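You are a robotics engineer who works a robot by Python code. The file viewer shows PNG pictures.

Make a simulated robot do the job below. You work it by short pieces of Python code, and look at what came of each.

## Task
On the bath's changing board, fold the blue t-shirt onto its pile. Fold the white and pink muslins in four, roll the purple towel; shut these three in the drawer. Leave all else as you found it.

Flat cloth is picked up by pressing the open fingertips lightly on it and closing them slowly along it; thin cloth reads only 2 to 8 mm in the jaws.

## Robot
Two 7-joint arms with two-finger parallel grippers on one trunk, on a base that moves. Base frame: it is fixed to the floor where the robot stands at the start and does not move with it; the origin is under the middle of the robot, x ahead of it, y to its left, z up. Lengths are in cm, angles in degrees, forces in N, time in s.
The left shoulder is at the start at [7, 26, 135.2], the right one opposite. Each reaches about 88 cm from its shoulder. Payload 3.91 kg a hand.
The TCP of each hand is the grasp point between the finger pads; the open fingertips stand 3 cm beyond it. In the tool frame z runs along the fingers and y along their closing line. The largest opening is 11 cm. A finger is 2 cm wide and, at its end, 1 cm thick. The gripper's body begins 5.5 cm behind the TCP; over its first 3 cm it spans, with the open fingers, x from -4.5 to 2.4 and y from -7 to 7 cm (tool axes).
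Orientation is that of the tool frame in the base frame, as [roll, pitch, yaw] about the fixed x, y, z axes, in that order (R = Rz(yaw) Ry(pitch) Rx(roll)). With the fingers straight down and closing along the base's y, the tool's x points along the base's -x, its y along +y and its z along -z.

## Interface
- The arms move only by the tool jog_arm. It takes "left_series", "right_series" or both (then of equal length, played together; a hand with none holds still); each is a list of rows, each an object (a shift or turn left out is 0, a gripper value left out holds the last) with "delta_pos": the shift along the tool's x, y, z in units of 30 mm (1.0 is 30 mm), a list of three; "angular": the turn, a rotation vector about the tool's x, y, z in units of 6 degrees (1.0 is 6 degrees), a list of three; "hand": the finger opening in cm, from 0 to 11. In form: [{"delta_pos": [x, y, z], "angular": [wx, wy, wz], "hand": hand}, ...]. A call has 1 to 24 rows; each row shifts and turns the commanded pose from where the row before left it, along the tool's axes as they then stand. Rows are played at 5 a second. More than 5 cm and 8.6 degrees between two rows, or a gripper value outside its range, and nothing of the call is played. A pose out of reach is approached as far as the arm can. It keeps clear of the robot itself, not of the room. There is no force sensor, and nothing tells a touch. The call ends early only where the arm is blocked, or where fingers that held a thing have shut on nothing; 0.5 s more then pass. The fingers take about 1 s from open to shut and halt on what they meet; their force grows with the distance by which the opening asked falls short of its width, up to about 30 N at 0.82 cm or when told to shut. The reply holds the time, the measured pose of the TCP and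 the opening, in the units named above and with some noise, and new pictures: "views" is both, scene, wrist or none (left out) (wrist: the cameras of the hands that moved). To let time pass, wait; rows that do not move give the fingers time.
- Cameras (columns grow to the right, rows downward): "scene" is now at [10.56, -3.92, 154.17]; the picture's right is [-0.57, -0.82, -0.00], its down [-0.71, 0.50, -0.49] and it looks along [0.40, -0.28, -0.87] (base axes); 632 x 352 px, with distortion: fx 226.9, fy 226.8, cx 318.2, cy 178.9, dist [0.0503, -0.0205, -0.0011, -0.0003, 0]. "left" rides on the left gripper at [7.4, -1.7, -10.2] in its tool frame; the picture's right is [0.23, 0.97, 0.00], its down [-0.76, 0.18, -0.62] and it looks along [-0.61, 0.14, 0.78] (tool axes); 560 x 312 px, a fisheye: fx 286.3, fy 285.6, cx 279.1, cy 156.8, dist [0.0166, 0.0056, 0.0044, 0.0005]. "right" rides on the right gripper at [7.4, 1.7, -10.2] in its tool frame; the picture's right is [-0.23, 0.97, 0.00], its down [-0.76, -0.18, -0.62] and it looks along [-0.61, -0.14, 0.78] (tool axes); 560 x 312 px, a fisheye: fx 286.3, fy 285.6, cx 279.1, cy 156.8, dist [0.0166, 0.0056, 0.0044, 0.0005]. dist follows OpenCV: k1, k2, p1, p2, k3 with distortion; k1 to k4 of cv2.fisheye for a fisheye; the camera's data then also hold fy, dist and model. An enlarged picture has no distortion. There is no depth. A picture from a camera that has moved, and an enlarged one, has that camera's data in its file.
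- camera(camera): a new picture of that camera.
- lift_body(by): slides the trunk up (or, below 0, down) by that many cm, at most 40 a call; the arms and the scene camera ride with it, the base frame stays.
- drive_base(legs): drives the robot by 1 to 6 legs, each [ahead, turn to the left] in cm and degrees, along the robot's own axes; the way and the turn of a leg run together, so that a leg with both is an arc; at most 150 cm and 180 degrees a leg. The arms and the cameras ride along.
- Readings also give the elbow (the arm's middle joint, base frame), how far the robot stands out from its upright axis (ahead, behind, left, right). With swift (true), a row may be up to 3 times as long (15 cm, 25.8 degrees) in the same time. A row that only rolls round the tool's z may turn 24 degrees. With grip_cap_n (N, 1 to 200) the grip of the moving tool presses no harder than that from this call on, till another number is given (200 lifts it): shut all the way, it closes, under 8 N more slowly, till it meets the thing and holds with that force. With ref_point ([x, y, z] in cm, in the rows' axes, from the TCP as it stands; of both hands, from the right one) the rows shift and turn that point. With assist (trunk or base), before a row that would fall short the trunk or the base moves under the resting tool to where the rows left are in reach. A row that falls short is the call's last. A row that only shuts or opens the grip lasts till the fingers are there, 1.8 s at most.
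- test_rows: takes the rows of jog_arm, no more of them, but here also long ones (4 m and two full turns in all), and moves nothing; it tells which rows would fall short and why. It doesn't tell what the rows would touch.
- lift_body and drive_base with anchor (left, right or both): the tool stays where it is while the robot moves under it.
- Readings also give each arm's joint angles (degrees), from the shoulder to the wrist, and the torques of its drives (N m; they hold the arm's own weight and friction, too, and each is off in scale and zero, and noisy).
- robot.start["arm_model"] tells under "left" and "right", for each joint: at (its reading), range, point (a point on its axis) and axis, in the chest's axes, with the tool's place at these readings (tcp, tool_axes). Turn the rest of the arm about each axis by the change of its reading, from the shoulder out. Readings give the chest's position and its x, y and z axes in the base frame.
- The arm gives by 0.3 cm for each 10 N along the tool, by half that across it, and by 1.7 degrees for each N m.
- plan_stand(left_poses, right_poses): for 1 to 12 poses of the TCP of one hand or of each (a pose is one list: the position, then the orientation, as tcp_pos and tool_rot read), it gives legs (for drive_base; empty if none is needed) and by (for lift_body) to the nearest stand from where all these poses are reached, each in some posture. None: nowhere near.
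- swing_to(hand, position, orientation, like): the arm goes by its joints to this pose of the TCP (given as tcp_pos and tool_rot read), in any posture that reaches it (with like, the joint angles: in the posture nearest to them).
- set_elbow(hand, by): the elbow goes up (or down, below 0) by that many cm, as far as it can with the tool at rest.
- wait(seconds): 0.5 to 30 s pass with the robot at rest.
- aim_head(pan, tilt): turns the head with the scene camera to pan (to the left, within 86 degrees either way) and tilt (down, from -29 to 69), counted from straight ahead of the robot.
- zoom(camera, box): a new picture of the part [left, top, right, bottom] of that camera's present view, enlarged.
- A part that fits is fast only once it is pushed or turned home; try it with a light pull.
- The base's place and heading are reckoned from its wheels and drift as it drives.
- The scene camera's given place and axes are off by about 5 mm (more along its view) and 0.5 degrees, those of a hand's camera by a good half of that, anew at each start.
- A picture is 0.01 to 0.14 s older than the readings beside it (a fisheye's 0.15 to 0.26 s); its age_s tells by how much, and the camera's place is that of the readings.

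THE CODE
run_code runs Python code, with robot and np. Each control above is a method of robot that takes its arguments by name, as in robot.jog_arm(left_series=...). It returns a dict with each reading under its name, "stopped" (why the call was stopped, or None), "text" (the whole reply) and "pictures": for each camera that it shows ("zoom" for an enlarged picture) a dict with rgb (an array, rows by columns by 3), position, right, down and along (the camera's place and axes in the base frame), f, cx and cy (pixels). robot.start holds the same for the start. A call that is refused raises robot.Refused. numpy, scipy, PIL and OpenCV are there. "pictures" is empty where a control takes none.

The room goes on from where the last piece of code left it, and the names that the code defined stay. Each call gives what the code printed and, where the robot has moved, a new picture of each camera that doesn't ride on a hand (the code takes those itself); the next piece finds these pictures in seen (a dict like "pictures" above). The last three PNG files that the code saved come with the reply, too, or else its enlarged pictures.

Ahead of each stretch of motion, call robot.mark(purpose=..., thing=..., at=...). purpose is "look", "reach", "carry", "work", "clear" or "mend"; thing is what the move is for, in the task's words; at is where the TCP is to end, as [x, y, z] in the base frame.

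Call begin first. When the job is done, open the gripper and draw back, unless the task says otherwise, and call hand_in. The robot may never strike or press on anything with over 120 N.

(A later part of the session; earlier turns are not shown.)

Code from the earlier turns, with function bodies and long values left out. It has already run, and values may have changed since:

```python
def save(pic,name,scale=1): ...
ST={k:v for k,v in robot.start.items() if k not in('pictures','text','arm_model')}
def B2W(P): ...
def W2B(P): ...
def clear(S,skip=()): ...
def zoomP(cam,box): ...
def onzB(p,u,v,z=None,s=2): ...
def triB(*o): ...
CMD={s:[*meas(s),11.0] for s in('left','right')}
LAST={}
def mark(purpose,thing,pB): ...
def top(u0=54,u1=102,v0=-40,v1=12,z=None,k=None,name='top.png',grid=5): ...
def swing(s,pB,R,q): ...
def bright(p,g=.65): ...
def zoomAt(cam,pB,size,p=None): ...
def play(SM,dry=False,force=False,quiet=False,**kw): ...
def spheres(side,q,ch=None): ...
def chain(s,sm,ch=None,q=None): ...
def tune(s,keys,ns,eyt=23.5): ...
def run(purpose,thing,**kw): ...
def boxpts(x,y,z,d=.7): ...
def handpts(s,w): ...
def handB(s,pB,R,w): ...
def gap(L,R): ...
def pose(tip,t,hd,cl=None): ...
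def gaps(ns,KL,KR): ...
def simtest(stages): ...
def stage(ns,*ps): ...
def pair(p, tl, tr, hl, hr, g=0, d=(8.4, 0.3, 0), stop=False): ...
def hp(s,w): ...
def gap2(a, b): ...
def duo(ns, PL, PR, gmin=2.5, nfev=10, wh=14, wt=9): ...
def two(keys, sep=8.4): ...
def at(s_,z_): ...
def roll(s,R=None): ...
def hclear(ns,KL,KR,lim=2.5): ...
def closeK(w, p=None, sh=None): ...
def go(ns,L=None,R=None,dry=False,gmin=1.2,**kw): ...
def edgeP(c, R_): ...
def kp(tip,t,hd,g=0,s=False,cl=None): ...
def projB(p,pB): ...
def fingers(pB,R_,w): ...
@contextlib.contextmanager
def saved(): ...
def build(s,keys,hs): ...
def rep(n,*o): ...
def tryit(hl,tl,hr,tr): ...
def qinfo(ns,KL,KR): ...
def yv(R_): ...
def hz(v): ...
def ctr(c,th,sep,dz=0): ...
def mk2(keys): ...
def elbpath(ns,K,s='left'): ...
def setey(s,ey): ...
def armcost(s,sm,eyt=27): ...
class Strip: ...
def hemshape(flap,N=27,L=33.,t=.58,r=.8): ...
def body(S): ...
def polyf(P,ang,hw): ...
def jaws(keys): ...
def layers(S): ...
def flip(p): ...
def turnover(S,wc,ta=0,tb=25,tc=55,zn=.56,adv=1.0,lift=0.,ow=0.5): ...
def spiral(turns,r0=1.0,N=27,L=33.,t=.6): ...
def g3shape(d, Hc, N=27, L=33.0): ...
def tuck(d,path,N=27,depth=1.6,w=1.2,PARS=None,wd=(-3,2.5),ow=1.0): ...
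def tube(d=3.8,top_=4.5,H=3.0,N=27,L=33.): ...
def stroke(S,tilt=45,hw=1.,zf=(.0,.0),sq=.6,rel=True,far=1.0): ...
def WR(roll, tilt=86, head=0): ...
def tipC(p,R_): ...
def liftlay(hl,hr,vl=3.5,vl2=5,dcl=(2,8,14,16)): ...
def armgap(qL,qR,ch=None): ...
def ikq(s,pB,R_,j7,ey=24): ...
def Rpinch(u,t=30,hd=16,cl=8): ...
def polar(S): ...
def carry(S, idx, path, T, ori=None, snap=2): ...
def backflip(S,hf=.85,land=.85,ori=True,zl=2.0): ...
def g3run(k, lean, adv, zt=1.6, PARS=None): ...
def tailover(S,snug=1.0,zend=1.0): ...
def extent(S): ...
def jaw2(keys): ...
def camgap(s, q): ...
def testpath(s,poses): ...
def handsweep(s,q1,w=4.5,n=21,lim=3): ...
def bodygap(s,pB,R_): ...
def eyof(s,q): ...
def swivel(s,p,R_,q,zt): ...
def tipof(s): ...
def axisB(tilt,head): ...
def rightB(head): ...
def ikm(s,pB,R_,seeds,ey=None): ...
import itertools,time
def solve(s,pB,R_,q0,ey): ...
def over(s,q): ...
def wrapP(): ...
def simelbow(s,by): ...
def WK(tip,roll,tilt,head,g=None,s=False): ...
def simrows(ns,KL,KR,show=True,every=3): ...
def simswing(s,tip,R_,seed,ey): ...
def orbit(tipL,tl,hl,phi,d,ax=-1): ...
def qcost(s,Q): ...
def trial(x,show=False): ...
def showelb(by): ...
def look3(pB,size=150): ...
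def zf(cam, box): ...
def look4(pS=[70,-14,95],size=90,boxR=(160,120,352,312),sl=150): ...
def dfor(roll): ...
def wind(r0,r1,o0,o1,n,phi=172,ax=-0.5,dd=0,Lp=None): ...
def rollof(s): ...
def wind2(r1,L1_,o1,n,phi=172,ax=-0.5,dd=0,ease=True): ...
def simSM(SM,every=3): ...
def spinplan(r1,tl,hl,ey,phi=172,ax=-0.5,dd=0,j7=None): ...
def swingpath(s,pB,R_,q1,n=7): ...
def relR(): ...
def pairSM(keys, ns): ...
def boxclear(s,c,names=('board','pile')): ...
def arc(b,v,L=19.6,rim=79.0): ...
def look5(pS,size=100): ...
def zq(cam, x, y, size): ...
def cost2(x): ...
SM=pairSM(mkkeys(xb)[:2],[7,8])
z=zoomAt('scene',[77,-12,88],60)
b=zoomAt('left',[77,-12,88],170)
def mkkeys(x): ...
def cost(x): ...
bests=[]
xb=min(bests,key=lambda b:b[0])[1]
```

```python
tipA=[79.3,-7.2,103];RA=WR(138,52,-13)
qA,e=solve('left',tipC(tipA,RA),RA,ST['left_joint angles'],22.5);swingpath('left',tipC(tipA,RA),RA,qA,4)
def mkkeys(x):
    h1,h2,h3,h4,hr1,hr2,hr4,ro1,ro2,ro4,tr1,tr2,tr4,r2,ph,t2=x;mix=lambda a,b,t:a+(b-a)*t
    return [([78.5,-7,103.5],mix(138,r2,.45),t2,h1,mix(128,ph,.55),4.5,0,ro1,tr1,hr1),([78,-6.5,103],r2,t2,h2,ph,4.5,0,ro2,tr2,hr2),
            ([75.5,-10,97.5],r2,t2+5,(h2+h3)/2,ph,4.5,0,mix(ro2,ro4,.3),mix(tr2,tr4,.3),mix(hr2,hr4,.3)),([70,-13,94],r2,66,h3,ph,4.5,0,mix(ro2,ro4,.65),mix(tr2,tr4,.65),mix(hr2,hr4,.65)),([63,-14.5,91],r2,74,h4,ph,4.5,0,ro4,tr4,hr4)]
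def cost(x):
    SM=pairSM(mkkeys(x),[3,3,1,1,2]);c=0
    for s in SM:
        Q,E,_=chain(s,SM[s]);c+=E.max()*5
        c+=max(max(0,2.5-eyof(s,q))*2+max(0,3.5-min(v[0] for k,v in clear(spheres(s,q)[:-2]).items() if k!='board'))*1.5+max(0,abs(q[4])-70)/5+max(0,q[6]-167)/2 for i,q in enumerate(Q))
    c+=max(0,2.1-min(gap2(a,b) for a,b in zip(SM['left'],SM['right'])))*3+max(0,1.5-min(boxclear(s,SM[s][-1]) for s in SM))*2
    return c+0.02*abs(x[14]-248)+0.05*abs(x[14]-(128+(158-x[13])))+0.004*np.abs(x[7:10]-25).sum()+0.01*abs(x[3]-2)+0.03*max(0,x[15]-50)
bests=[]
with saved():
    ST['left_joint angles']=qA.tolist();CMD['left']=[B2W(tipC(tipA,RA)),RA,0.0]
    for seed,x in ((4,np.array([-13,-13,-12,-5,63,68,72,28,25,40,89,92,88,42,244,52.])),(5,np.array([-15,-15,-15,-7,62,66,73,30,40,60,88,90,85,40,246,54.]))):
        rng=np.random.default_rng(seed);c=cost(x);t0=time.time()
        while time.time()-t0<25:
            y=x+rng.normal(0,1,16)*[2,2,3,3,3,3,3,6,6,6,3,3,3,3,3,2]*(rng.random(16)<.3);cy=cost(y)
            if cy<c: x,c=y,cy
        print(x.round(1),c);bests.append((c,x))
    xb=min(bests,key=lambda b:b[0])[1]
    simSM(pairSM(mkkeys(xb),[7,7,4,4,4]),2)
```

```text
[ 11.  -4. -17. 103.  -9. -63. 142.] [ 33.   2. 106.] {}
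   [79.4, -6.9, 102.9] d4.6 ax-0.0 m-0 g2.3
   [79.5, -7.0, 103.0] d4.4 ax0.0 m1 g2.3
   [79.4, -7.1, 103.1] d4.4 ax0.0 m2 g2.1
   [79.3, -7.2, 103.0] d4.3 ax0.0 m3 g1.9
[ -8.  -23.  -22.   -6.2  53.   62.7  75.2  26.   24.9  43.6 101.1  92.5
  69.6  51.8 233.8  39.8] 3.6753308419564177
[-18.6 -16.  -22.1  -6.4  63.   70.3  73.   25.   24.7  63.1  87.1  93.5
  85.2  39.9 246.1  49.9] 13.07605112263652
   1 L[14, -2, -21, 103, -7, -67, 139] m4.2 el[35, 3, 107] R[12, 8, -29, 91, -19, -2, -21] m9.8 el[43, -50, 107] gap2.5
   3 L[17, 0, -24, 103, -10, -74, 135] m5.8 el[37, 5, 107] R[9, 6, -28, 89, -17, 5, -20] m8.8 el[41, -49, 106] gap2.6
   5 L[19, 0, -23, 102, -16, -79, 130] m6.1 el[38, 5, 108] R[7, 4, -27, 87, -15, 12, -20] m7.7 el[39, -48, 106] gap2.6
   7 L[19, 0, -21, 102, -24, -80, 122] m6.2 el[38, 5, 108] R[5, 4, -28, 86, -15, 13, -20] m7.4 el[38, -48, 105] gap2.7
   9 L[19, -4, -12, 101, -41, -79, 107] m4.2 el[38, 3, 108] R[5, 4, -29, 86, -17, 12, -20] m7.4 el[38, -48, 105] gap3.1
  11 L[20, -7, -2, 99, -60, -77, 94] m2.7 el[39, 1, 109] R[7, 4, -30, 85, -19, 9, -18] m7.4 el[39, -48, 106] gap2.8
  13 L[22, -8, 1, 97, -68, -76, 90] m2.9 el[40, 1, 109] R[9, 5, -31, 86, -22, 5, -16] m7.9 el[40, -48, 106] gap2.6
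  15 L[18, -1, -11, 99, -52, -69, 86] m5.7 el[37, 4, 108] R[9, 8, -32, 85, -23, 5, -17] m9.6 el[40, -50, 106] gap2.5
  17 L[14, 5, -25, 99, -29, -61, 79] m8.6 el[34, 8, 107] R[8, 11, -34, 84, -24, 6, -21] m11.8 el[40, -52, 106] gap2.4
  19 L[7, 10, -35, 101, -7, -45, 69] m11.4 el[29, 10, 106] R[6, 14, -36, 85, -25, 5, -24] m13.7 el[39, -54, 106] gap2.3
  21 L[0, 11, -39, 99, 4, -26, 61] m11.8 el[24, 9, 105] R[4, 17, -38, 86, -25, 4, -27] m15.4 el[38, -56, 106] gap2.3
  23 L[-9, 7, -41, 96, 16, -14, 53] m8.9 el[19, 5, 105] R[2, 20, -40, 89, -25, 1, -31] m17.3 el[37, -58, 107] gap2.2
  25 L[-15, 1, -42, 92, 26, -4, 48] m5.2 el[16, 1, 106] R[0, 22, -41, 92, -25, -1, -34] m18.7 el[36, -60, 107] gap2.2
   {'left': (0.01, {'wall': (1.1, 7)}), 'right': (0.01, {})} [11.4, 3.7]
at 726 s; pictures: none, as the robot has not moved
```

```python
def mk(xl,xr):
    h1,h2,h3,h4,t2,u2,v2=xl;hr1,hr2,hr4,ro1,ro2,ro4,tr1,tr2,tr4=xr;mix=lambda a,b,t:a+(b-a)*t;r2,ph=42,244
    return [([mix(79.3,u2,.7),mix(-7.2,v2,.7),103.4],mix(138,r2,.45),t2,h1,mix(128,ph,.55),4.5,0,ro1,tr1,hr1),([u2,v2,103],r2,t2,h2,ph,4.5,0,ro2,tr2,hr2),
            ([u2-2.5,v2-3.5,97.5],r2,t2+5,(h2+h3)/2,ph,4.5,0,mix(ro2,ro4,.3),mix(tr2,tr4,.3),mix(hr2,hr4,.3)),([u2-8,v2-6.5,94],r2,66,h3,ph,4.5,0,mix(ro2,ro4,.65),mix(tr2,tr4,.65),mix(hr2,hr4,.65)),([u2-15,v2-8,91],r2,74,h4,ph,4.5,0,ro4,tr4,hr4)]
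def viol(s,sm):
    Q,E,_=chain(s,sm);v=[E.max()*5]
    for q in Q: v+=[max(0,2.8-eyof(s,q)),max(0,4-min(x[0] for k,x in clear(spheres(s,q)[:-2]).items() if k not in('board','pile'))),max(0,abs(q[4])-68)/5,max(0,-q[5]-78)/3]
    return float(np.sum(np.square(v)))
def es(f,x,sg,T,seed=0):
    rng=np.random.default_rng(seed);x=np.array(x,float);c=f(x);t0=time.time()
    while time.time()-t0<T:
        y=x+rng.normal(0,1,len(x))*np.array(sg)*(rng.random(len(x))<.4)*rng.choice([.4,1,1.6]);cy=f(y)
        if cy<c: x,c=y,cy
    return x,c
xr=np.array([60,64,72,28,25,45,90,92,85.])
with saved():
    ST['left_joint angles']=qA.tolist();CMD['left']=[B2W(tipC(tipA,RA)),RA,0.0]
    xl,c=es(lambda x:viol('left',pairSM(mk(x,xr),[3,3,1,1,2])['left'])+0.02*abs(x[3]-2)+0.04*max(0,x[4]-50)+0.1*abs(x[5]-78)+0.06*abs(x[6]+7),[-14,-17,-17,-8,54,77,-9],[2,2,3,3,2,.7,.7],20);print(xl.round(1),c)
    def cr(x):
        SM=pairSM(mk(xl,x),[3,3,1,1,2]);g=np.array([gap2(a,b) for a,b in zip(SM['left'],SM['right'])])
        return viol('right',SM['right'])+np.sum(np.square(np.maximum(0,2.1-g)))*6+max(0,1.8-min(boxclear('right',c_) for c_ in SM['right'][-4:]))**2*4+0.003*np.abs(x[3:6]-25).sum()
    xr,c=es(cr,xr,[3,3,3,6,6,6,3,3,3],25);print(xr.round(1),c)
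    simSM(pairSM(mk(xl,xr),[8,8,4,4,4]),2)
```

```text
[-2.4 11.2  4.7  2.  69.8 76.2 -9.9] 1.1619826768159656
[ 62.9  66.7  74.9  24.8  53.5  71.8 109.5 120.9  91.9] 11.310464886787406
   1 L[10, 0, -25, 104, 0, -57, 136] m5.4 el[32, 4, 106] R[12, 9, -30, 91, -21, 0, -21] m10.6 el[43, -50, 107] gap2.4
   3 L[9, 4, -34, 104, 13, -49, 124] m7.5 el[31, 6, 106] R[10, 9, -28, 88, -21, 11, -19] m10.9 el[41, -51, 106] gap2.4
   5 L[9, 6, -41, 103, 25, -42, 110] m8.0 el[30, 6, 106] R[8, 9, -28, 81, -23, 24, -18] m10.7 el[41, -51, 106] gap2.5
   7 L[9, 5, -46, 102, 34, -38, 95] m7.6 el[31, 6, 106] R[9, 8, -29, 74, -24, 35, -18] m10.4 el[41, -50, 106] gap2.6
   9 L[10, 4, -50, 101, 44, -38, 77] m6.5 el[31, 5, 106] R[11, 8, -31, 67, -23, 44, -23] m9.9 el[42, -50, 106] gap2.7
  11 L[12, 2, -55, 98, 54, -37, 58] m5.2 el[33, 4, 106] R[14, 7, -35, 59, -20, 54, -32] m9.0 el[44, -49, 107] gap2.9
  13 L[14, 0, -58, 96, 61, -37, 42] m3.8 el[34, 3, 106] R[17, 6, -40, 52, -16, 61, -39] m8.5 el[45, -47, 107] gap2.6
  15 L[14, -1, -60, 95, 65, -36, 35] m3.1 el[34, 2, 107] R[18, 5, -42, 49, -14, 65, -44] m8.4 el[46, -47, 108] gap2.2
  17 L[12, -1, -62, 90, 63, -30, 41] m3.2 el[33, 2, 106] R[17, 7, -44, 48, -13, 65, -46] m9.4 el[45, -48, 107] gap1.8
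  19 L[10, -1, -65, 84, 61, -22, 47] m2.9 el[31, 1, 106] R[16, 10, -47, 48, -13, 63, -48] m10.9 el[45, -50, 107] gap1.5
  21 L[8, -1, -66, 85, 60, -25, 46] m2.7 el[30, 1, 106] R[12, 15, -48, 56, -12, 57, -50] m13.9 el[43, -54, 107] gap1.7
  23 L[5, -1, -67, 88, 61, -28, 43] m2.9 el[28, 1, 105] R[8, 20, -50, 65, -12, 50, -54] m16.8 el[40, -57, 107] gap1.9
  25 L[1, 1, -71, 86, 62, -19, 47] m3.9 el[25, 1, 105] R[4, 23, -52, 70, -11, 44, -58] m18.8 el[38, -59, 107] gap1.7
  27 L[-2, 1, -73, 82, 64, -10, 50] m4.3 el[23, 1, 105] R[2, 25, -54, 74, -10, 40, -62] m20.0 el[37, -61, 108] gap1.7
   {'left': (0.0, {}), 'right': (0.01, {'post': (2.1, 7), 'board': (1.1, 11), 'pile': (1.2, 15)})} [8.2, 5.0]
at 726 s; pictures: none, as the robot has not moved
```

```python
def orbplan(r1,phi,tl,hl,ey,d=4.5,ax=0,show=True):
    tr=tipof('right');tip=tr-orbit([0,0,0],tl,hl,phi,d,ax);R_=WR(r1,tl,hl);q0=np.array(ST['left_joint angles'],float)
    seed=q0.copy();seed[6]+=(r1-rollof('left')[0]);pB=tipC(tip,R_);q1,e=solve('left',pB,R_,seed,ey)
    if show: print('tip',tip.round(1),round(e,2));swingpath('left',pB,R_,q1,5)
    return pB,R_,q1
def setL(pB,R_,q): ST['left_joint angles']=q.tolist();CMD['left']=[B2W(pB),R_,CMD['left'][2]]
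def both(dv,n,oR=None,tl=None,hl=None):
    r0,t0_,h0=rollof('left');return pairSM([(tipof('left')+dv,r0,t0_ if tl is None else tl,h0 if hl is None else hl,*relR(),*(rollof('right') if oR is None else oR))],[n])
with saved():
    setL(*orbplan(103,183,55,-10,22.3))
    simSM(both([-6,-1,-5],5,(27,90,65)),2)
    setL(*orbplan(45,241,54,-10,22.8))
```

```text
tip [ 82.   -5.6 106.2] 0.0
[ 15.  -4. -16. 102.  -5. -63. 106.] [ 36.   2. 107.] {}
   [79.4, -6.9, 102.9] d4.6 ax-0.0 m-0 g2.3
   [80.1, -6.6, 103.8] d4.2 ax0.0 m0 g2.1
   [80.8, -6.3, 104.6] d4.1 ax0.0 m1 g2.0
   [81.4, -5.9, 105.4] d4.2 ax0.0 m2 g2.3
   [82.0, -5.6, 106.2] d4.5 ax0.0 m3 g2.7
   1 L[11, -3, -19, 104, -2, -61, 105] m3.4 el[33, 2, 106] R[12, 9, -30, 91, -22, -3, -19] m10.8 el[43, -50, 107] gap2.8
   3 L[6, -1, -21, 106, 1, -57, 104] m4.4 el[30, 3, 106] R[9, 10, -30, 90, -25, 3, -15] m11.3 el[41, -51, 106] gap2.8
   4 L[5, -1, -22, 107, 2, -56, 103] m4.6 el[29, 3, 105] R[9, 10, -30, 89, -25, 4, -14] m11.5 el[41, -52, 106] gap2.8
   {'left': (0.0, {}), 'right': (0.0, {})} [0.0, 3.5]
tip [ 77.7  -9.2 104.1] 0.01
[ 10.  -3. -28. 107.  11. -62.  41.] [ 32.   2. 106.] {}
   [76.0, -6.6, 101.2] d4.5 ax0.0 m5 g2.8
   [76.5, -7.2, 101.9] d4.1 ax-0.1 m4 g2.6
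   [76.9, -7.9, 102.6] d4.0 ax-0.1 m4 g2.4
   [77.3, -8.5, 103.4] d4.1 ax-0.1 m4 g2.1
   [77.7, -9.2, 104.1] d4.5 ax0.0 m3 g1.9
at 726 s; pictures: none, as the robot has not moved
```

```python
a=orbplan(103,183,55,-10,22.3,show=False)
mark('mend','purple towel',[75.5,-9,106])
swing('left',*a)
play(both([-5.5,-0.5,-5.5],5,(27,91,66)),quiet=True)
a=orbplan(45,241,54,-9,22.8)
swing('left',*a)
look5([78,-9,92])
```

```text
L [ 79.59  -5.13 107.82] err [ 0.04  0.02 -0.06] 0.1 w 0.37 q [15, -3, -18, 102, -6, -62, 108] elb [ 36.   3. 107.] {}
R [ 76.23 -12.   108.35] err [-0.04 -0.03 -0.01] 0.3 w 0.41 q [15, 8, -31, 92, -20, -7, -22] elb [ 44. -50. 107.] {'post': (3.4, 5)}
  t 727.5 chest [ 20.42 -23.45 142.9 ]
L [ 74.02  -5.63 102.33] err [-0.03  0.02 -0.05] 0.3 w 0.37 q [5, 0, -22, 105, 1, -55, 105] elb [ 29.   3. 106.] {}
R [ 71.09 -12.7  102.67] err [-0.03 -0.05 -0.04] 0.3 w 0.44 q [10, 10, -31, 86, -26, 7, -15] elb [ 42. -51. 106.] {}
  t 729.5 chest [ 20.41 -23.46 142.9 ]
tip [ 78.2  -8.6 103.6] 0.01
[ 10.  -3. -27. 105.  12. -61.  41.] [ 32.   2. 106.] {}
   [76.5, -6.1, 100.7] d4.5 ax0.0 m5 g2.8
   [77.0, -6.6, 101.4] d4.2 ax-0.1 m5 g2.7
   [77.4, -7.3, 102.1] d4.0 ax-0.1 m4 g2.5
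   [77.8, -7.9, 102.9] d4.2 ax-0.1 m4 g2.2
   [78.2, -8.6, 103.6] d4.5 ax0.0 m3 g2.0
L [ 75.76  -8.14 105.25] err [-0.    0.1  -0.11] 0.3 w 0.37 q [9, -4, -26, 105, 12, -61, 40] elb [ 32.   1. 106.] {}
R [ 71.18 -12.8  102.79] err [ 0.06 -0.15  0.08] 0.7 w 0.44 q [10, 10, -31, 86, -25, 7, -15] elb [ 42. -51. 106.] {}
  t 731.7 chest [ 20.41 -23.46 142.89]
at 734 s; pictures: scene, tw.png, full2.png
```

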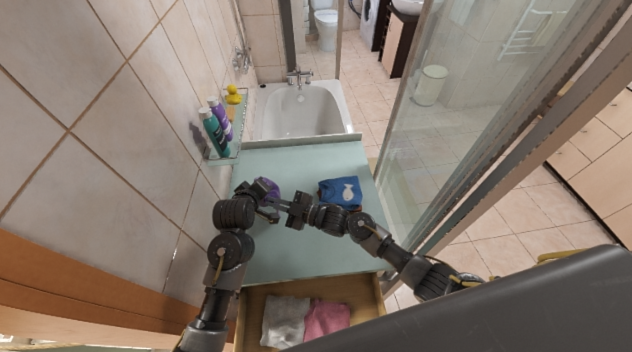

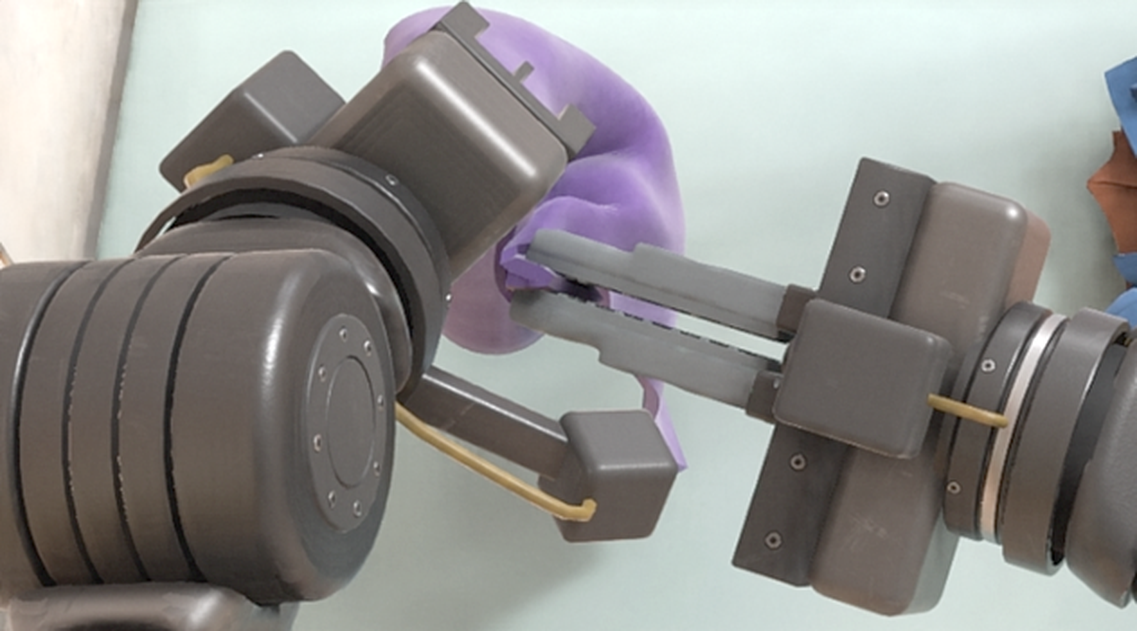

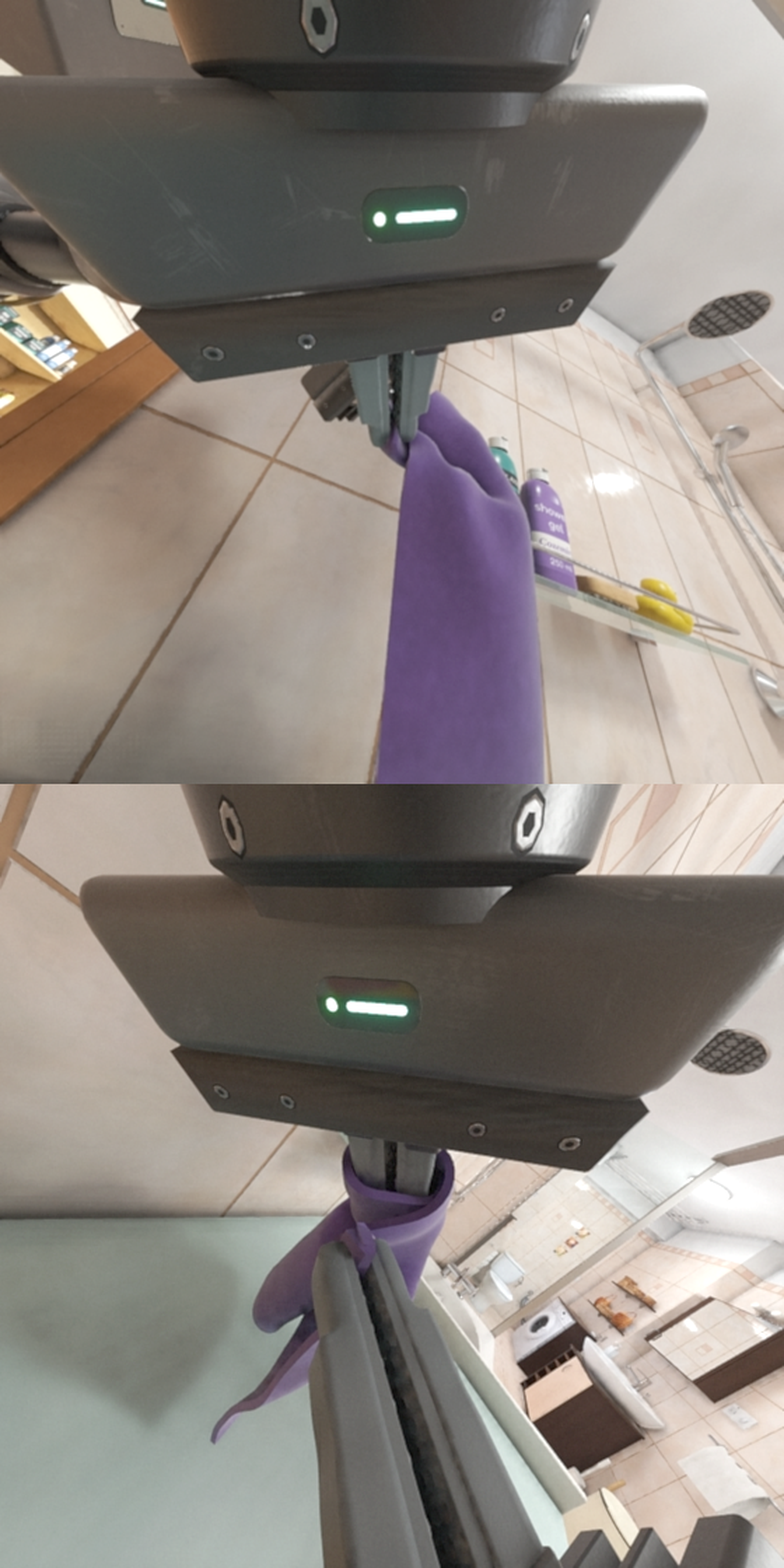

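```python
z=LAST['s']
print(triB((z,684,469,1.8),(LAST['fl'],213,1441-784,1.4)))
print(triB((z,495,353,1.8),(LAST['fl'],258,1325-784,1.4)))
for zz in (82,84,86):
    print(zz,'near rim',onzB(z,495,353,zz,1.8).round(1),'fin',onzB(z,683,230,zz,1.8).round(1))
b=zoomAt('left',[77,-10,87],170);LAST['fl']=b;save(bright(b,.65),'l.png',1.5)
```

```text
(array([ 76.37, -11.58,  84.2 ]), array([0.01, 0.01]))
(array([83.05, -4.91, 82.39]), array([0.5, 0.5]))
82 near rim [83.1 -4.4 82. ] fin [ 87.7 -11.2  82. ]
84 near rim [81.8 -4.8 84. ] fin [ 86.3 -11.5  84. ]
86 near rim [80.6 -5.3 86. ] fin [ 85.  -11.8  86. ]
at 734 s; pictures: l.png
```

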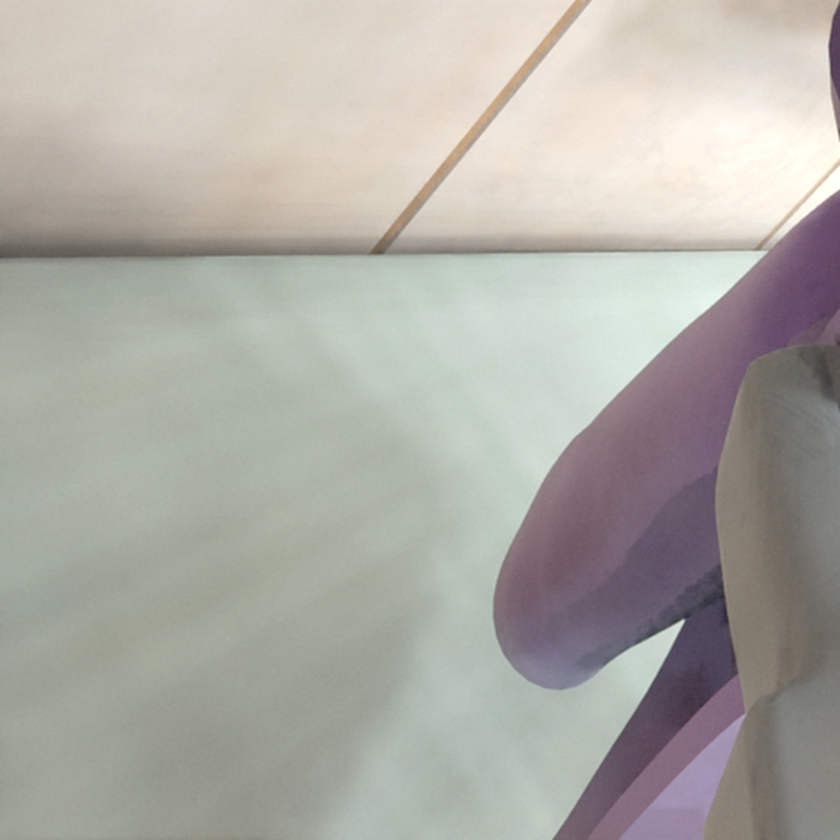

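```python
def mk(xl,xr):
    h1,h2,h3,t1,r3=xl;hr1,hr3,ro1,ro3,tr1,tr3=xr;mix=lambda a,b,t:a+(b-a)*t;ph=241-(r3-45)
    return [([80,-13.5,103],45,t1,h1,241,4.5,0,ro1,tr1,hr1),([77,-13.5,97],mix(45,r3,.3),64,h2,mix(241,ph,.3),4.5,0,mix(ro1,ro3,.4),mix(tr1,tr3,.4),mix(hr1,hr3,.4)),([67,-12.5,92],r3,73,h3,ph,4.5,0,ro3,tr3,hr3)]
xr=np.array([62,68,27,40,91,88.])
xl,c=es(lambda x:viol('left',pairSM(mk(x,xr),[2,2,3])['left'])+0.02*abs(x[2]+5)+0.02*max(0,x[3]-54)+0.01*abs(x[4]-60),[-17,-15,-10,56,60],[2,2,3,2,4],12);print(xl.round(1),c)
def cr(x):
    SM=pairSM(mk(xl,x),[2,2,3]);g=np.array([gap2(a,b) for a,b in zip(SM['left'],SM['right'])])
    return viol('right',SM['right'])+np.sum(np.square(np.maximum(0,2.0-g)))*6+max(0,2-min(boxclear('right',c_) for c_ in SM['right']))**2*4+0.003*np.abs(x[2:4]-27).sum()
xr,c=es(cr,xr,[3,3,6,6,3,3],20);print(xr.round(1),c)
with saved():
    SM=pairSM(mk(xl,xr),[4,4,7]);print([round(float(boxclear('right',c_)),1) for c_ in SM['right']]);simSM(SM,2)
```

```text
[-14.1 -22.2  -8.8  87.7  60. ] 0.7909767255158368
[ 56.2  71.1  26.   67.1 119.7  75.7] 0.17712979994058795
[5.4, 3.6, 2.4, 1.9, 2.0, 1.9, 2.1, 2.5, 2.8, 3.4, 4.1, 4.8, 5.4, 5.7, 5.7]
   1 L[4, -3, -27, 99, 7, -31, 42] m2.8 el[29, 1, 106] R[11, 6, -29, 67, -22, 37, -22] m8.9 el[42, -49, 106] gap2.2
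   3 L[5, -3, -28, 87, 5, -5, 45] m3.1 el[29, 1, 106] R[18, 2, -32, 42, -20, 65, -26] m6.6 el[46, -45, 108] gap1.9
   5 L[5, 0, -28, 92, -2, -20, 50] m5.1 el[29, 3, 105] R[14, 5, -33, 51, -19, 54, -30] m7.6 el[44, -47, 107] gap2.9
   7 L[6, 2, -27, 94, -8, -33, 55] m6.0 el[29, 4, 106] R[10, 9, -36, 63, -18, 39, -37] m10.7 el[41, -51, 106] gap2.7
   9 L[0, 1, -27, 94, -3, -29, 54] m5.7 el[26, 3, 105] R[7, 14, -39, 72, -17, 28, -42] m13.4 el[40, -54, 106] gap2.6
  11 L[-7, -1, -28, 95, 4, -20, 52] m4.5 el[21, 1, 105] R[6, 18, -43, 80, -16, 17, -48] m15.9 el[39, -56, 107] gap2.5
  13 L[-12, -3, -27, 94, 9, -11, 52] m3.3 el[18, -1, 105] R[5, 21, -46, 85, -16, 8, -53] m17.6 el[39, -58, 107] gap2.2
  14 L[-14, -3, -27, 94, 10, -8, 52] m2.9 el[17, -1, 106] R[5, 21, -47, 87, -16, 6, -54] m18.0 el[39, -59, 107] gap2.0
   {'left': (0.01, {}), 'right': (0.0, {'board': (3.1, 11), 'pile': (2.2, 15)})} [11.4, 10.2]
at 734 s; pictures: none, as the robot has not moved
```

```python
def mk(xl,xr):
    h1,h2,h3,v1,r3=xl;hr1,hr3,ro1,ro3,tr1,tr3=xr;mix=lambda a,b,t:a+(b-a)*t;ph=241-(r3-45)
    return [([79.5,v1,102.5],45,59,h1,241,4.5,0,ro1,tr1,hr1),([76.5,v1,97],mix(45,r3,.3),65,h2,mix(241,ph,.3),4.5,0,mix(ro1,ro3,.4),mix(tr1,tr3,.4),mix(hr1,hr3,.4)),([67,v1+0.5,92],r3,73,h3,ph,4.5,0,ro3,tr3,hr3)]
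xr=np.array([62,68,27,40,91,88.])
xl,c=es(lambda x:viol('left',pairSM(mk(x,xr),[2,2,3])['left'])+0.02*abs(x[2]+5)+0.15*abs(x[3]+13)+0.01*abs(x[4]-60),[-17,-15,-10,-11,60],[2,2,3,.6,4],12);print(xl.round(1),c)
def cr(x):
    SM=pairSM(mk(xl,x),[2,2,3]);g=np.array([gap2(a,b) for a,b in zip(SM['left'],SM['right'])])
    return viol('right',SM['right'])+np.sum(np.square(np.maximum(0,1.9-g)))*6+max(0,2-min(boxclear('right',c_) for c_ in SM['right']))**2*4+0.003*np.abs(x[2:4]-27).sum()+0.003*abs(x[4]-91)
xr,c=es(cr,xr,[3,3,6,6,3,3],20);print(xr.round(1),c)
with saved():
    SM=pairSM(mk(xl,xr),[4,4,7]);print([round(float(boxclear('right',c_)),1) for c_ in SM['right']]);simSM(SM,2)
```

```text
[-6.8 -6.6 -5.  -8.1 60. ] 0.7816131053242358
[66.  75.7 27.2 32.8 96.3 80.4] 0.03415193178958885
[6.6, 5.8, 4.8, 4.2, 3.9, 3.9, 4.2, 4.6, 4.1, 3.6, 3.1, 2.7, 2.4, 2.2, 2.0]
   1 L[9, -4, -27, 103, 13, -57, 40] m2.5 el[32, 1, 106] R[11, 9, -31, 80, -26, 14, -17] m10.5 el[42, -50, 107] gap2.0
   3 L[9, -4, -27, 101, 13, -51, 40] m2.6 el[32, 1, 106] R[13, 8, -31, 75, -26, 20, -19] m9.9 el[43, -50, 107] gap2.0
   5 L[5, -3, -26, 99, 12, -42, 43] m3.1 el[29, 1, 106] R[13, 9, -33, 71, -26, 21, -20] m10.2 el[43, -50, 107] gap1.9
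   7 L[1, -2, -26, 96, 11, -33, 46] m3.6 el[27, 1, 105] R[13, 10, -36, 69, -27, 21, -23] m10.9 el[43, -50, 107] gap2.0
   9 L[-4, -1, -26, 96, 11, -25, 49] m4.0 el[23, 1, 105] R[12, 11, -38, 71, -27, 19, -24] m11.5 el[42, -51, 107] gap1.9
  11 L[-9, -1, -25, 96, 11, -17, 52] m4.6 el[20, 1, 105] R[9, 12, -39, 73, -27, 15, -26] m12.2 el[41, -52, 106] gap1.9
  13 L[-13, 0, -25, 96, 11, -11, 55] m5.0 el[17, 1, 105] R[7, 13, -41, 76, -27, 13, -27] m12.7 el[40, -53, 106] gap2.0
  14 L[-14, 0, -25, 96, 11, -9, 55] m5.1 el[17, 1, 106] R[7, 13, -41, 76, -27, 12, -28] m12.9 el[39, -53, 106] gap2.0
   {'left': (0.01, {}), 'right': (0.01, {'board': (3.1, 15)})} [2.4, 2.5]
at 734 s; pictures: none, as the robot has not moved
```

```python
xl[3]=-8.3
SM=pairSM(mk(xl,xr),[3,5,8])
mark('work','purple towel',W2B(SM['left'][-1][0]))
play(SM,quiet=True)
look5([74,-8,84])
```

```text
L [64.12 -7.51 92.78] err [-0.02  0.04 -0.1 ] 0.6 w 0.37 q [-14, 0, -25, 96, 11, -9, 55] elb [ 17.   1. 106.] {}
R [ 61.2  -13.52  90.73] err [-0.04 -0.16  0.16] 0.6 w 0.44 q [6, 14, -41, 77, -27, 12, -28] elb [ 39. -54. 106.] {'board': (3.2, 15)}
  t 737.2 chest [ 20.39 -23.47 142.86]
at 737 s; pictures: scene, tw.png, full2.png
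```

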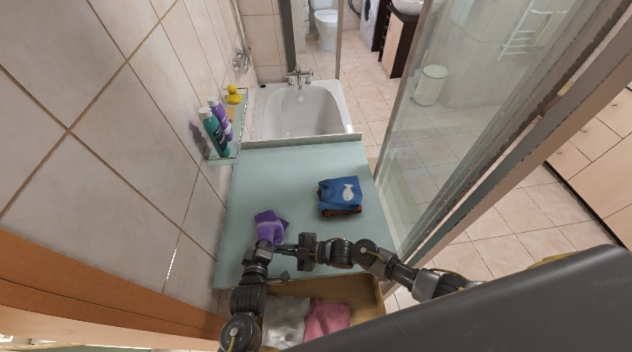

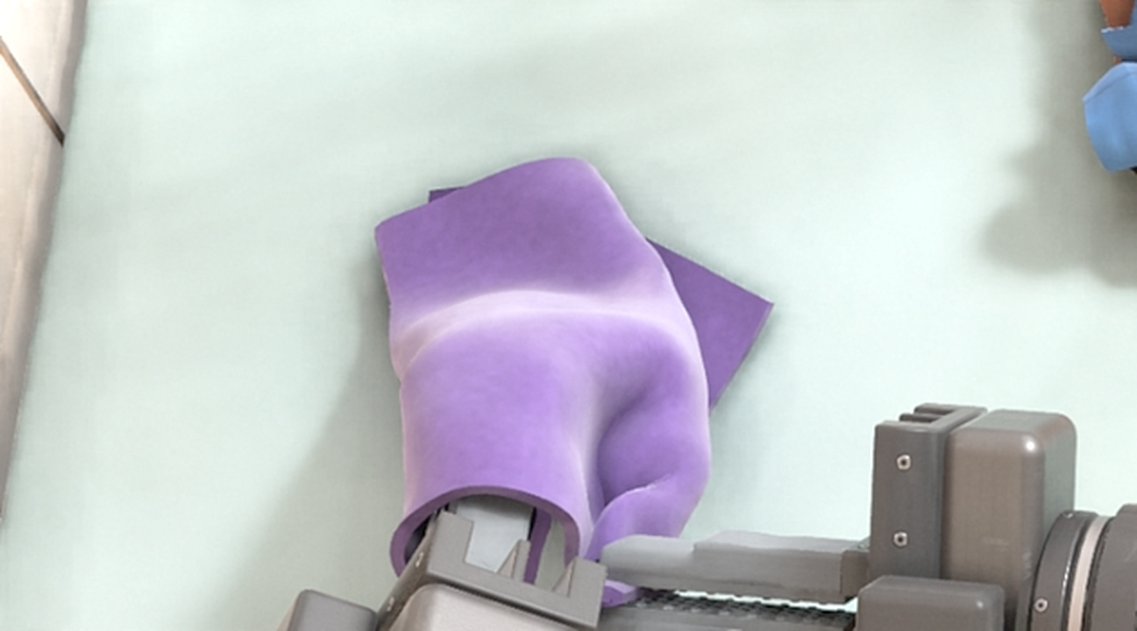

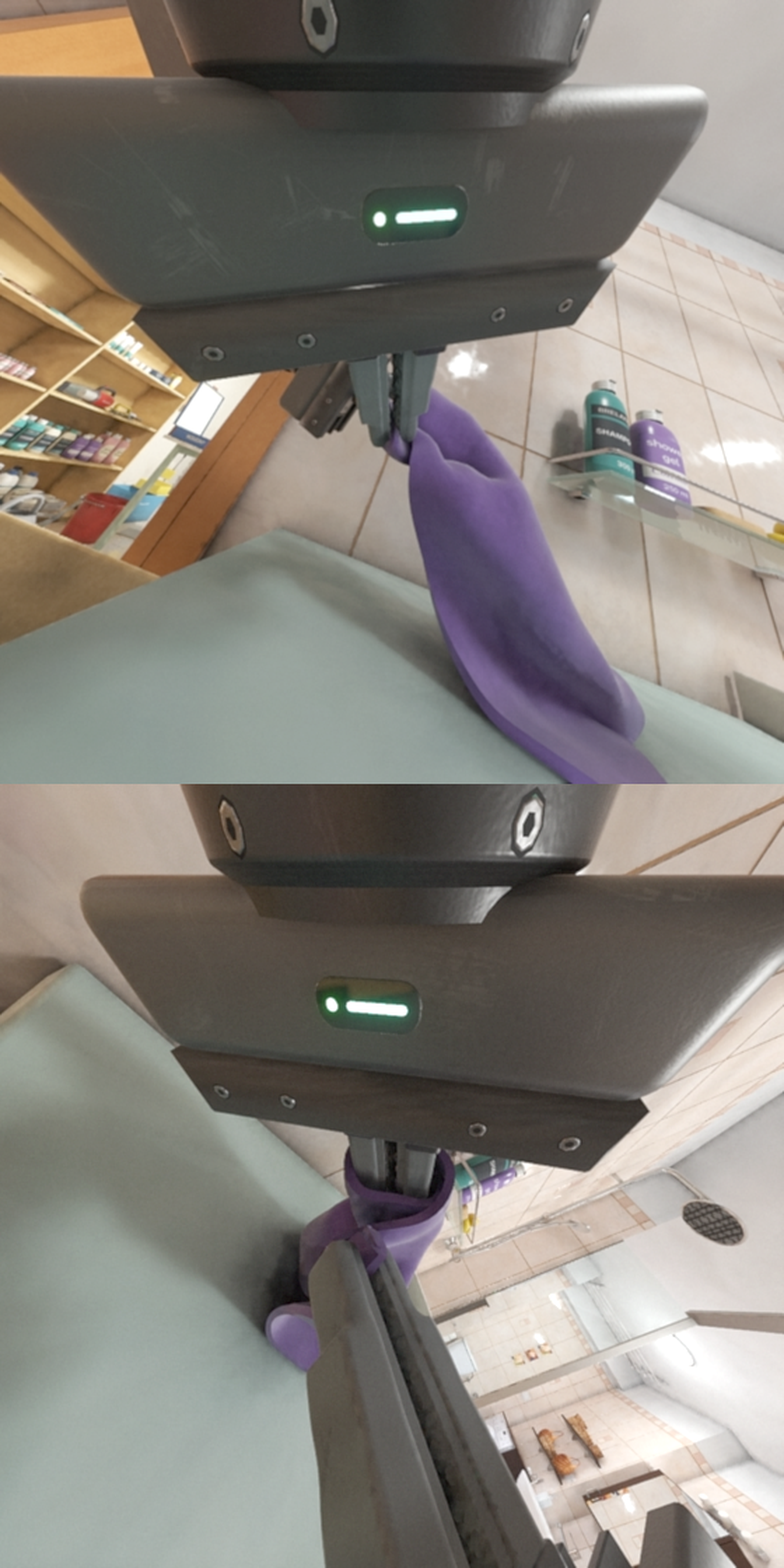

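```python
z=LAST['s']
for nm,(x,y),zz in (('footL',(377,230),81.5),('footR',(575,158),83),('inner',(430,191),81),('corner',(773,303),80.3),('tailroot',(648,238),80.3),('edge',(712,408),80.5)): print(nm,onzB(z,x,y,zz,1.8).round(1))
print(rollof('left'),rollof('right'),tipof('left').round(1),tipof('right').round(1),relR())
```

```text
footL [79.5 -0.7 81.5]
footR [80.8 -7.9 83. ]
inner [81.2 -2.3 81. ]
corner [ 75.8 -14.5  80.3]
tailroot [ 78.8 -10.1  80.3]
edge [ 71.9 -12.4  80.5]
(60.0, 73.0, -5.0) (32.8, 80.4, 75.7) [67.  -7.8 92. ] [ 62.  -10.5  90.1] (np.float64(226.019455054362), np.float64(4.499852583981596), np.float64(-0.00016583686653487585))
at 737 s; pictures: none, as the robot has not moved
```

```python
pR,RR_,_=CMD['right'];pRB=W2B(pR);a=W2B(RR_[:,2])
KR=[(pRB-0.3*a,None,2.2),(pRB-4*a+[0,0,0.5],None,3.0),(pRB-9*a+[1,0,3],WR(25,72,68),3.5)]
mark('clear','purple towel',KR[-1][0])
with saved(): simrows([3,3,4],None,KR,every=2)
go([3,3,4],R=KR,quiet=True)
look5([70,-8,85])
```

```text
1 L R[7, 14, -41, 77, -27, 12, -27] m13 el[39, -54, 106] d4.6 ax-0.0 gap2.0 arm2.3
   3 L R[6, 15, -41, 79, -27, 12, -27] m14 el[39, -54, 106] d5.2 ax-0.3 gap2.4 arm2.9
   5 L R[3, 19, -39, 84, -28, 12, -25] m16 el[38, -57, 107] d7.4 ax-0.9 gap3.9 arm5.1
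   7 L R[-1, 22, -36, 94, -27, 3, -19] m19 el[36, -60, 107] d9.9 ax-1.1 gap4.0 arm7.1
   9 L R[-5, 23, -33, 102, -26, -7, -11] m20 el[34, -61, 107] d12.1 ax-1.3 gap4.5 arm8.7
   {'left': (0.0, {}), 'right': (0.0, {'post': (3.3, 8), 'board': (3.1, 15)})} steps [(0.0, 0.0), (1.7, 5.0)]
L [64.14 -7.53 92.87] err [-0.    0.01 -0.01] 0.3 w 0.37 q [-14, 0, -25, 96, 11, -9, 55] elb [ 17.   1. 106.] {}
R [ 60.07 -22.19  95.11] err [ 0.01 -0.23  0.04] 0.2 w 3.47 q [-5, 23, -32, 102, -26, -7, -12] elb [ 34. -61. 107.] {}
  t 740.4 chest [ 20.41 -23.47 142.9 ]
at 741 s; pictures: scene, tw.png, full2.png
```

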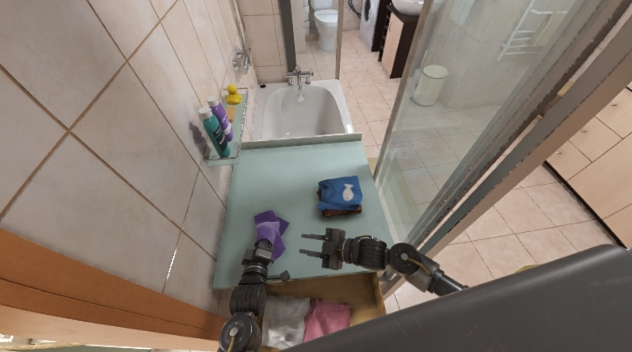

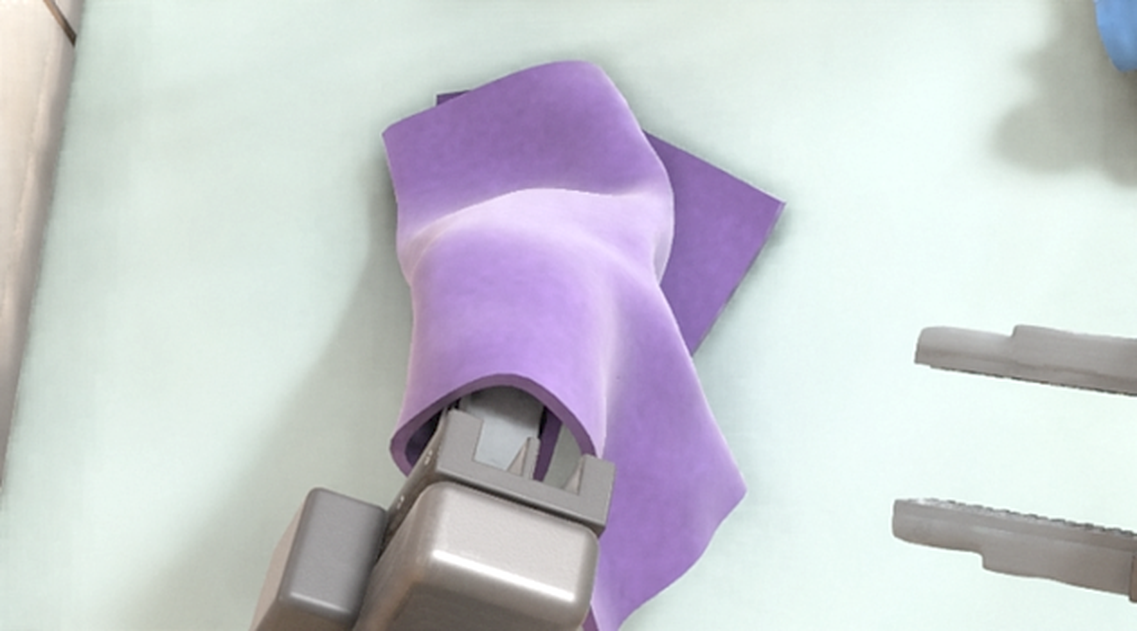

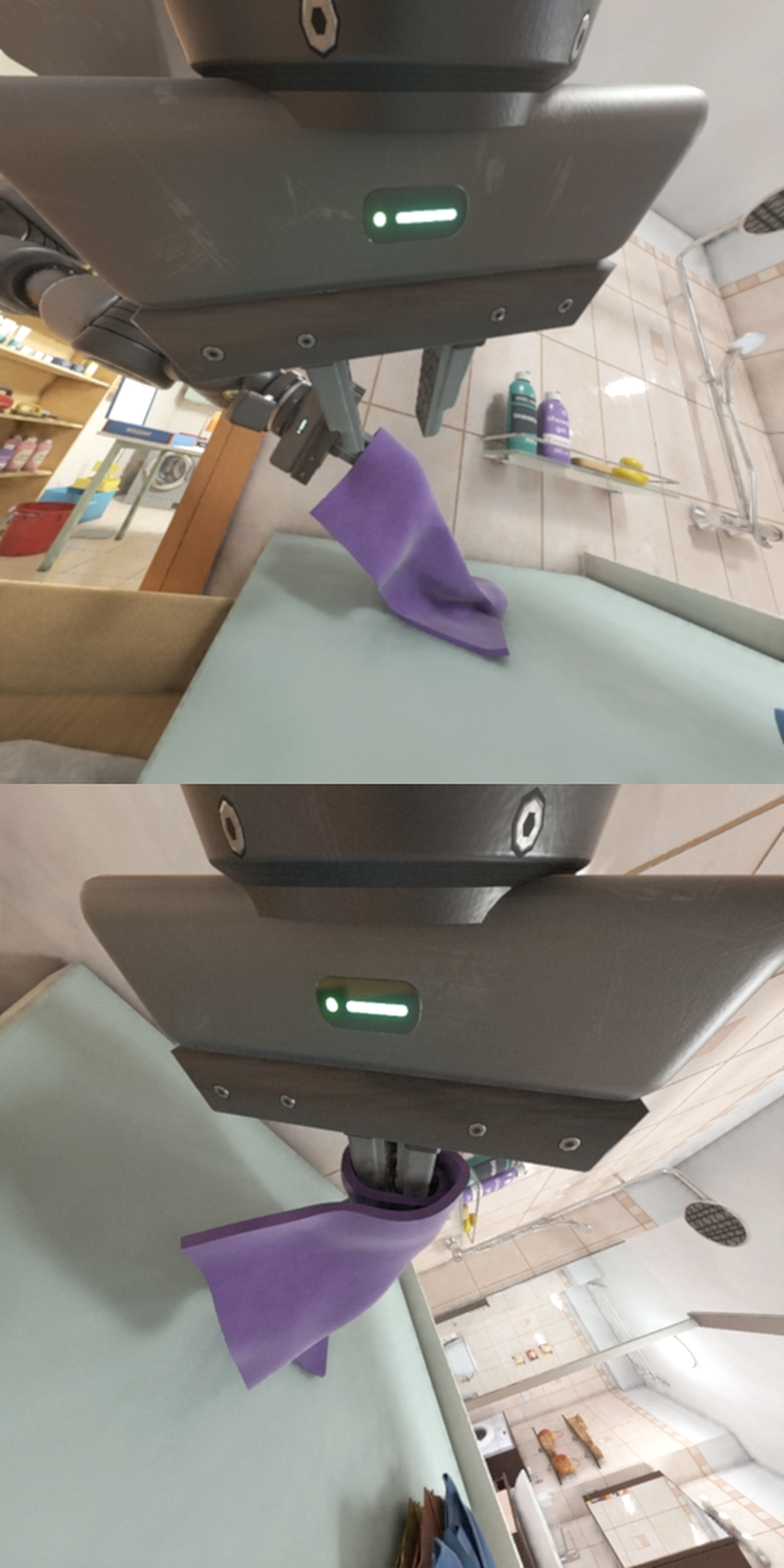

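```python
KL=[WK([60.5,-6.8,88],68,78,-2),WK([55,-5.2,82.9],85,86,2)]
with saved(): simrows([6,6],KL,None,every=2)
hclear([6,6],KL,None,3)
mark('work','purple towel',KL[-1][0])
go([6,6],L=KL,quiet=True)
look5([64,-7,82])
```

```text
1 L[-16, 0, -25, 94, 11, -4, 57] m5 el[15, 1, 106] R d12.2 ax0.0 gap5.7 arm9.2
   3 L[-19, 0, -24, 92, 12, 3, 60] m5 el[13, 1, 106] R d13.0 ax1.9 gap7.6 arm10.3
   5 L[-21, 0, -23, 89, 12, 10, 64] m5 el[12, 0, 107] R d14.5 ax3.8 gap8.0 arm11.8
   7 L[-23, -1, -22, 83, 11, 20, 70] m5 el[11, 0, 107] R d16.5 ax5.6 gap8.0 arm13.6
   9 L[-23, -2, -19, 75, 10, 30, 77] m4 el[12, -1, 107] R d18.8 ax7.6 gap8.0 arm15.6
  11 L[-22, -3, -17, 70, 9, 38, 82] m3 el[12, -2, 107] R d20.4 ax8.8 gap8.0 arm16.9
   {'left': (0.0, {'dfront': (2.8, 11)}), 'right': (0.0, {})} steps [(1.6, 4.0), (0.0, 0.0)]
 hand clear {}
L [51.97 -5.35 83.06] err [-0.04 -0.05 -0.05] 0.3 w 0.37 q [-22, -4, -16, 69, 8, 38, 81] elb [ 12.  -2. 107.] {'dfront': (2.6, 11)}
R [ 60.05 -22.19  95.1 ] err [-0.01 -0.22  0.03] 0.2 w 3.47 q [-5, 23, -32, 102, -26, -7, -12] elb [ 34. -61. 107.] {}
  t 743.6 chest [ 20.4  -23.47 142.9 ]
at 744 s; pictures: scene, tw.png, full2.png
```

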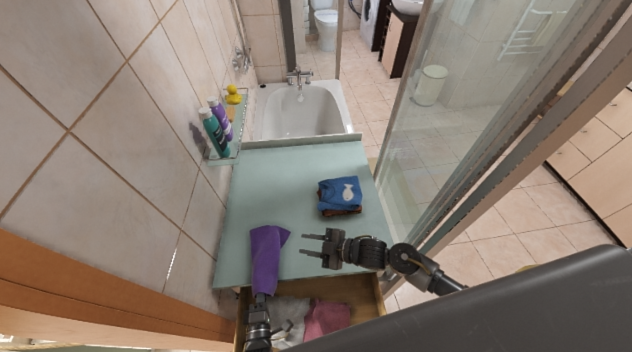

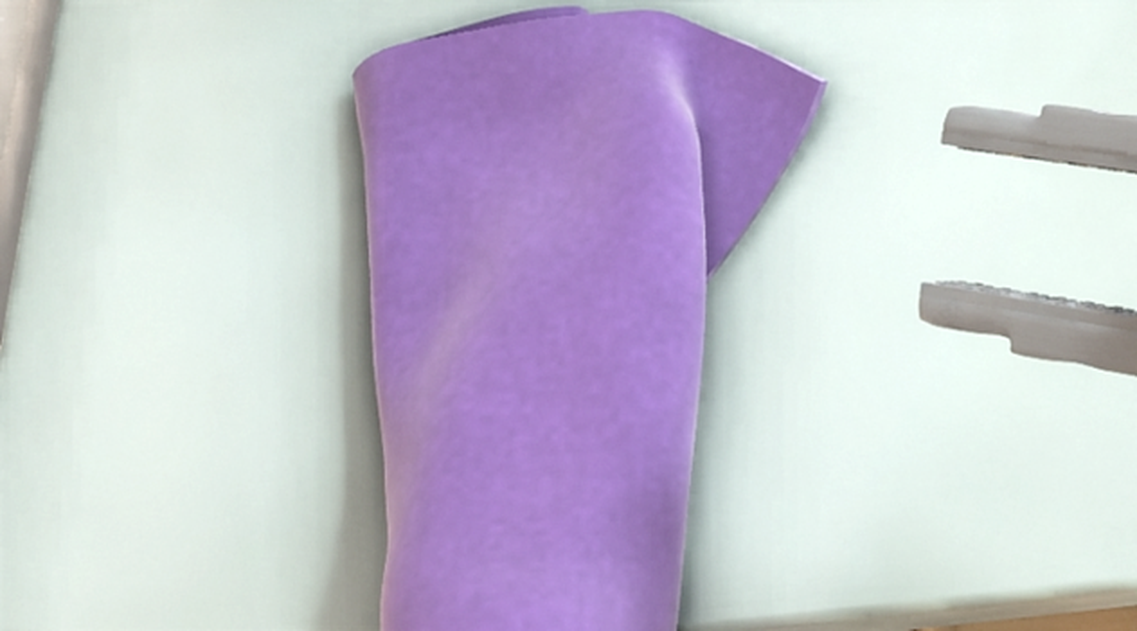

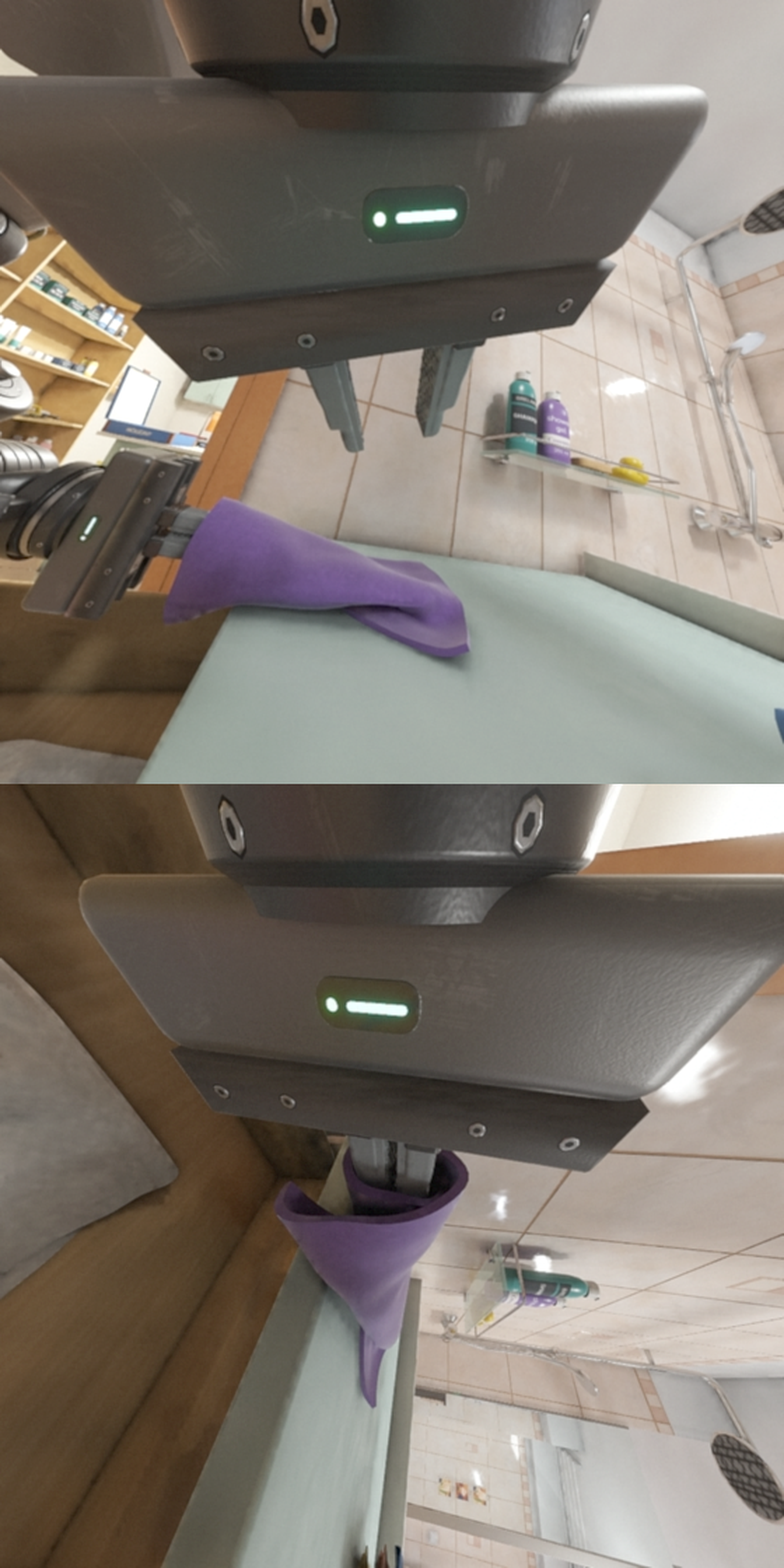

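```python
top(44,84,-24,12,z=82)
a=zoomAt('right',[66,-9,81],310);LAST['fr']=a
im=bright(flip(zoomP('right',[0,0,560,312])),.65)[330:490,90:370];save(im,'r.png',4)
b=zoomAt('left',tipof('left'),200);save(bright(b,.65),'l.png',1.4)
```

```text
at 744 s; pictures: top.png, r.png, l.png
```

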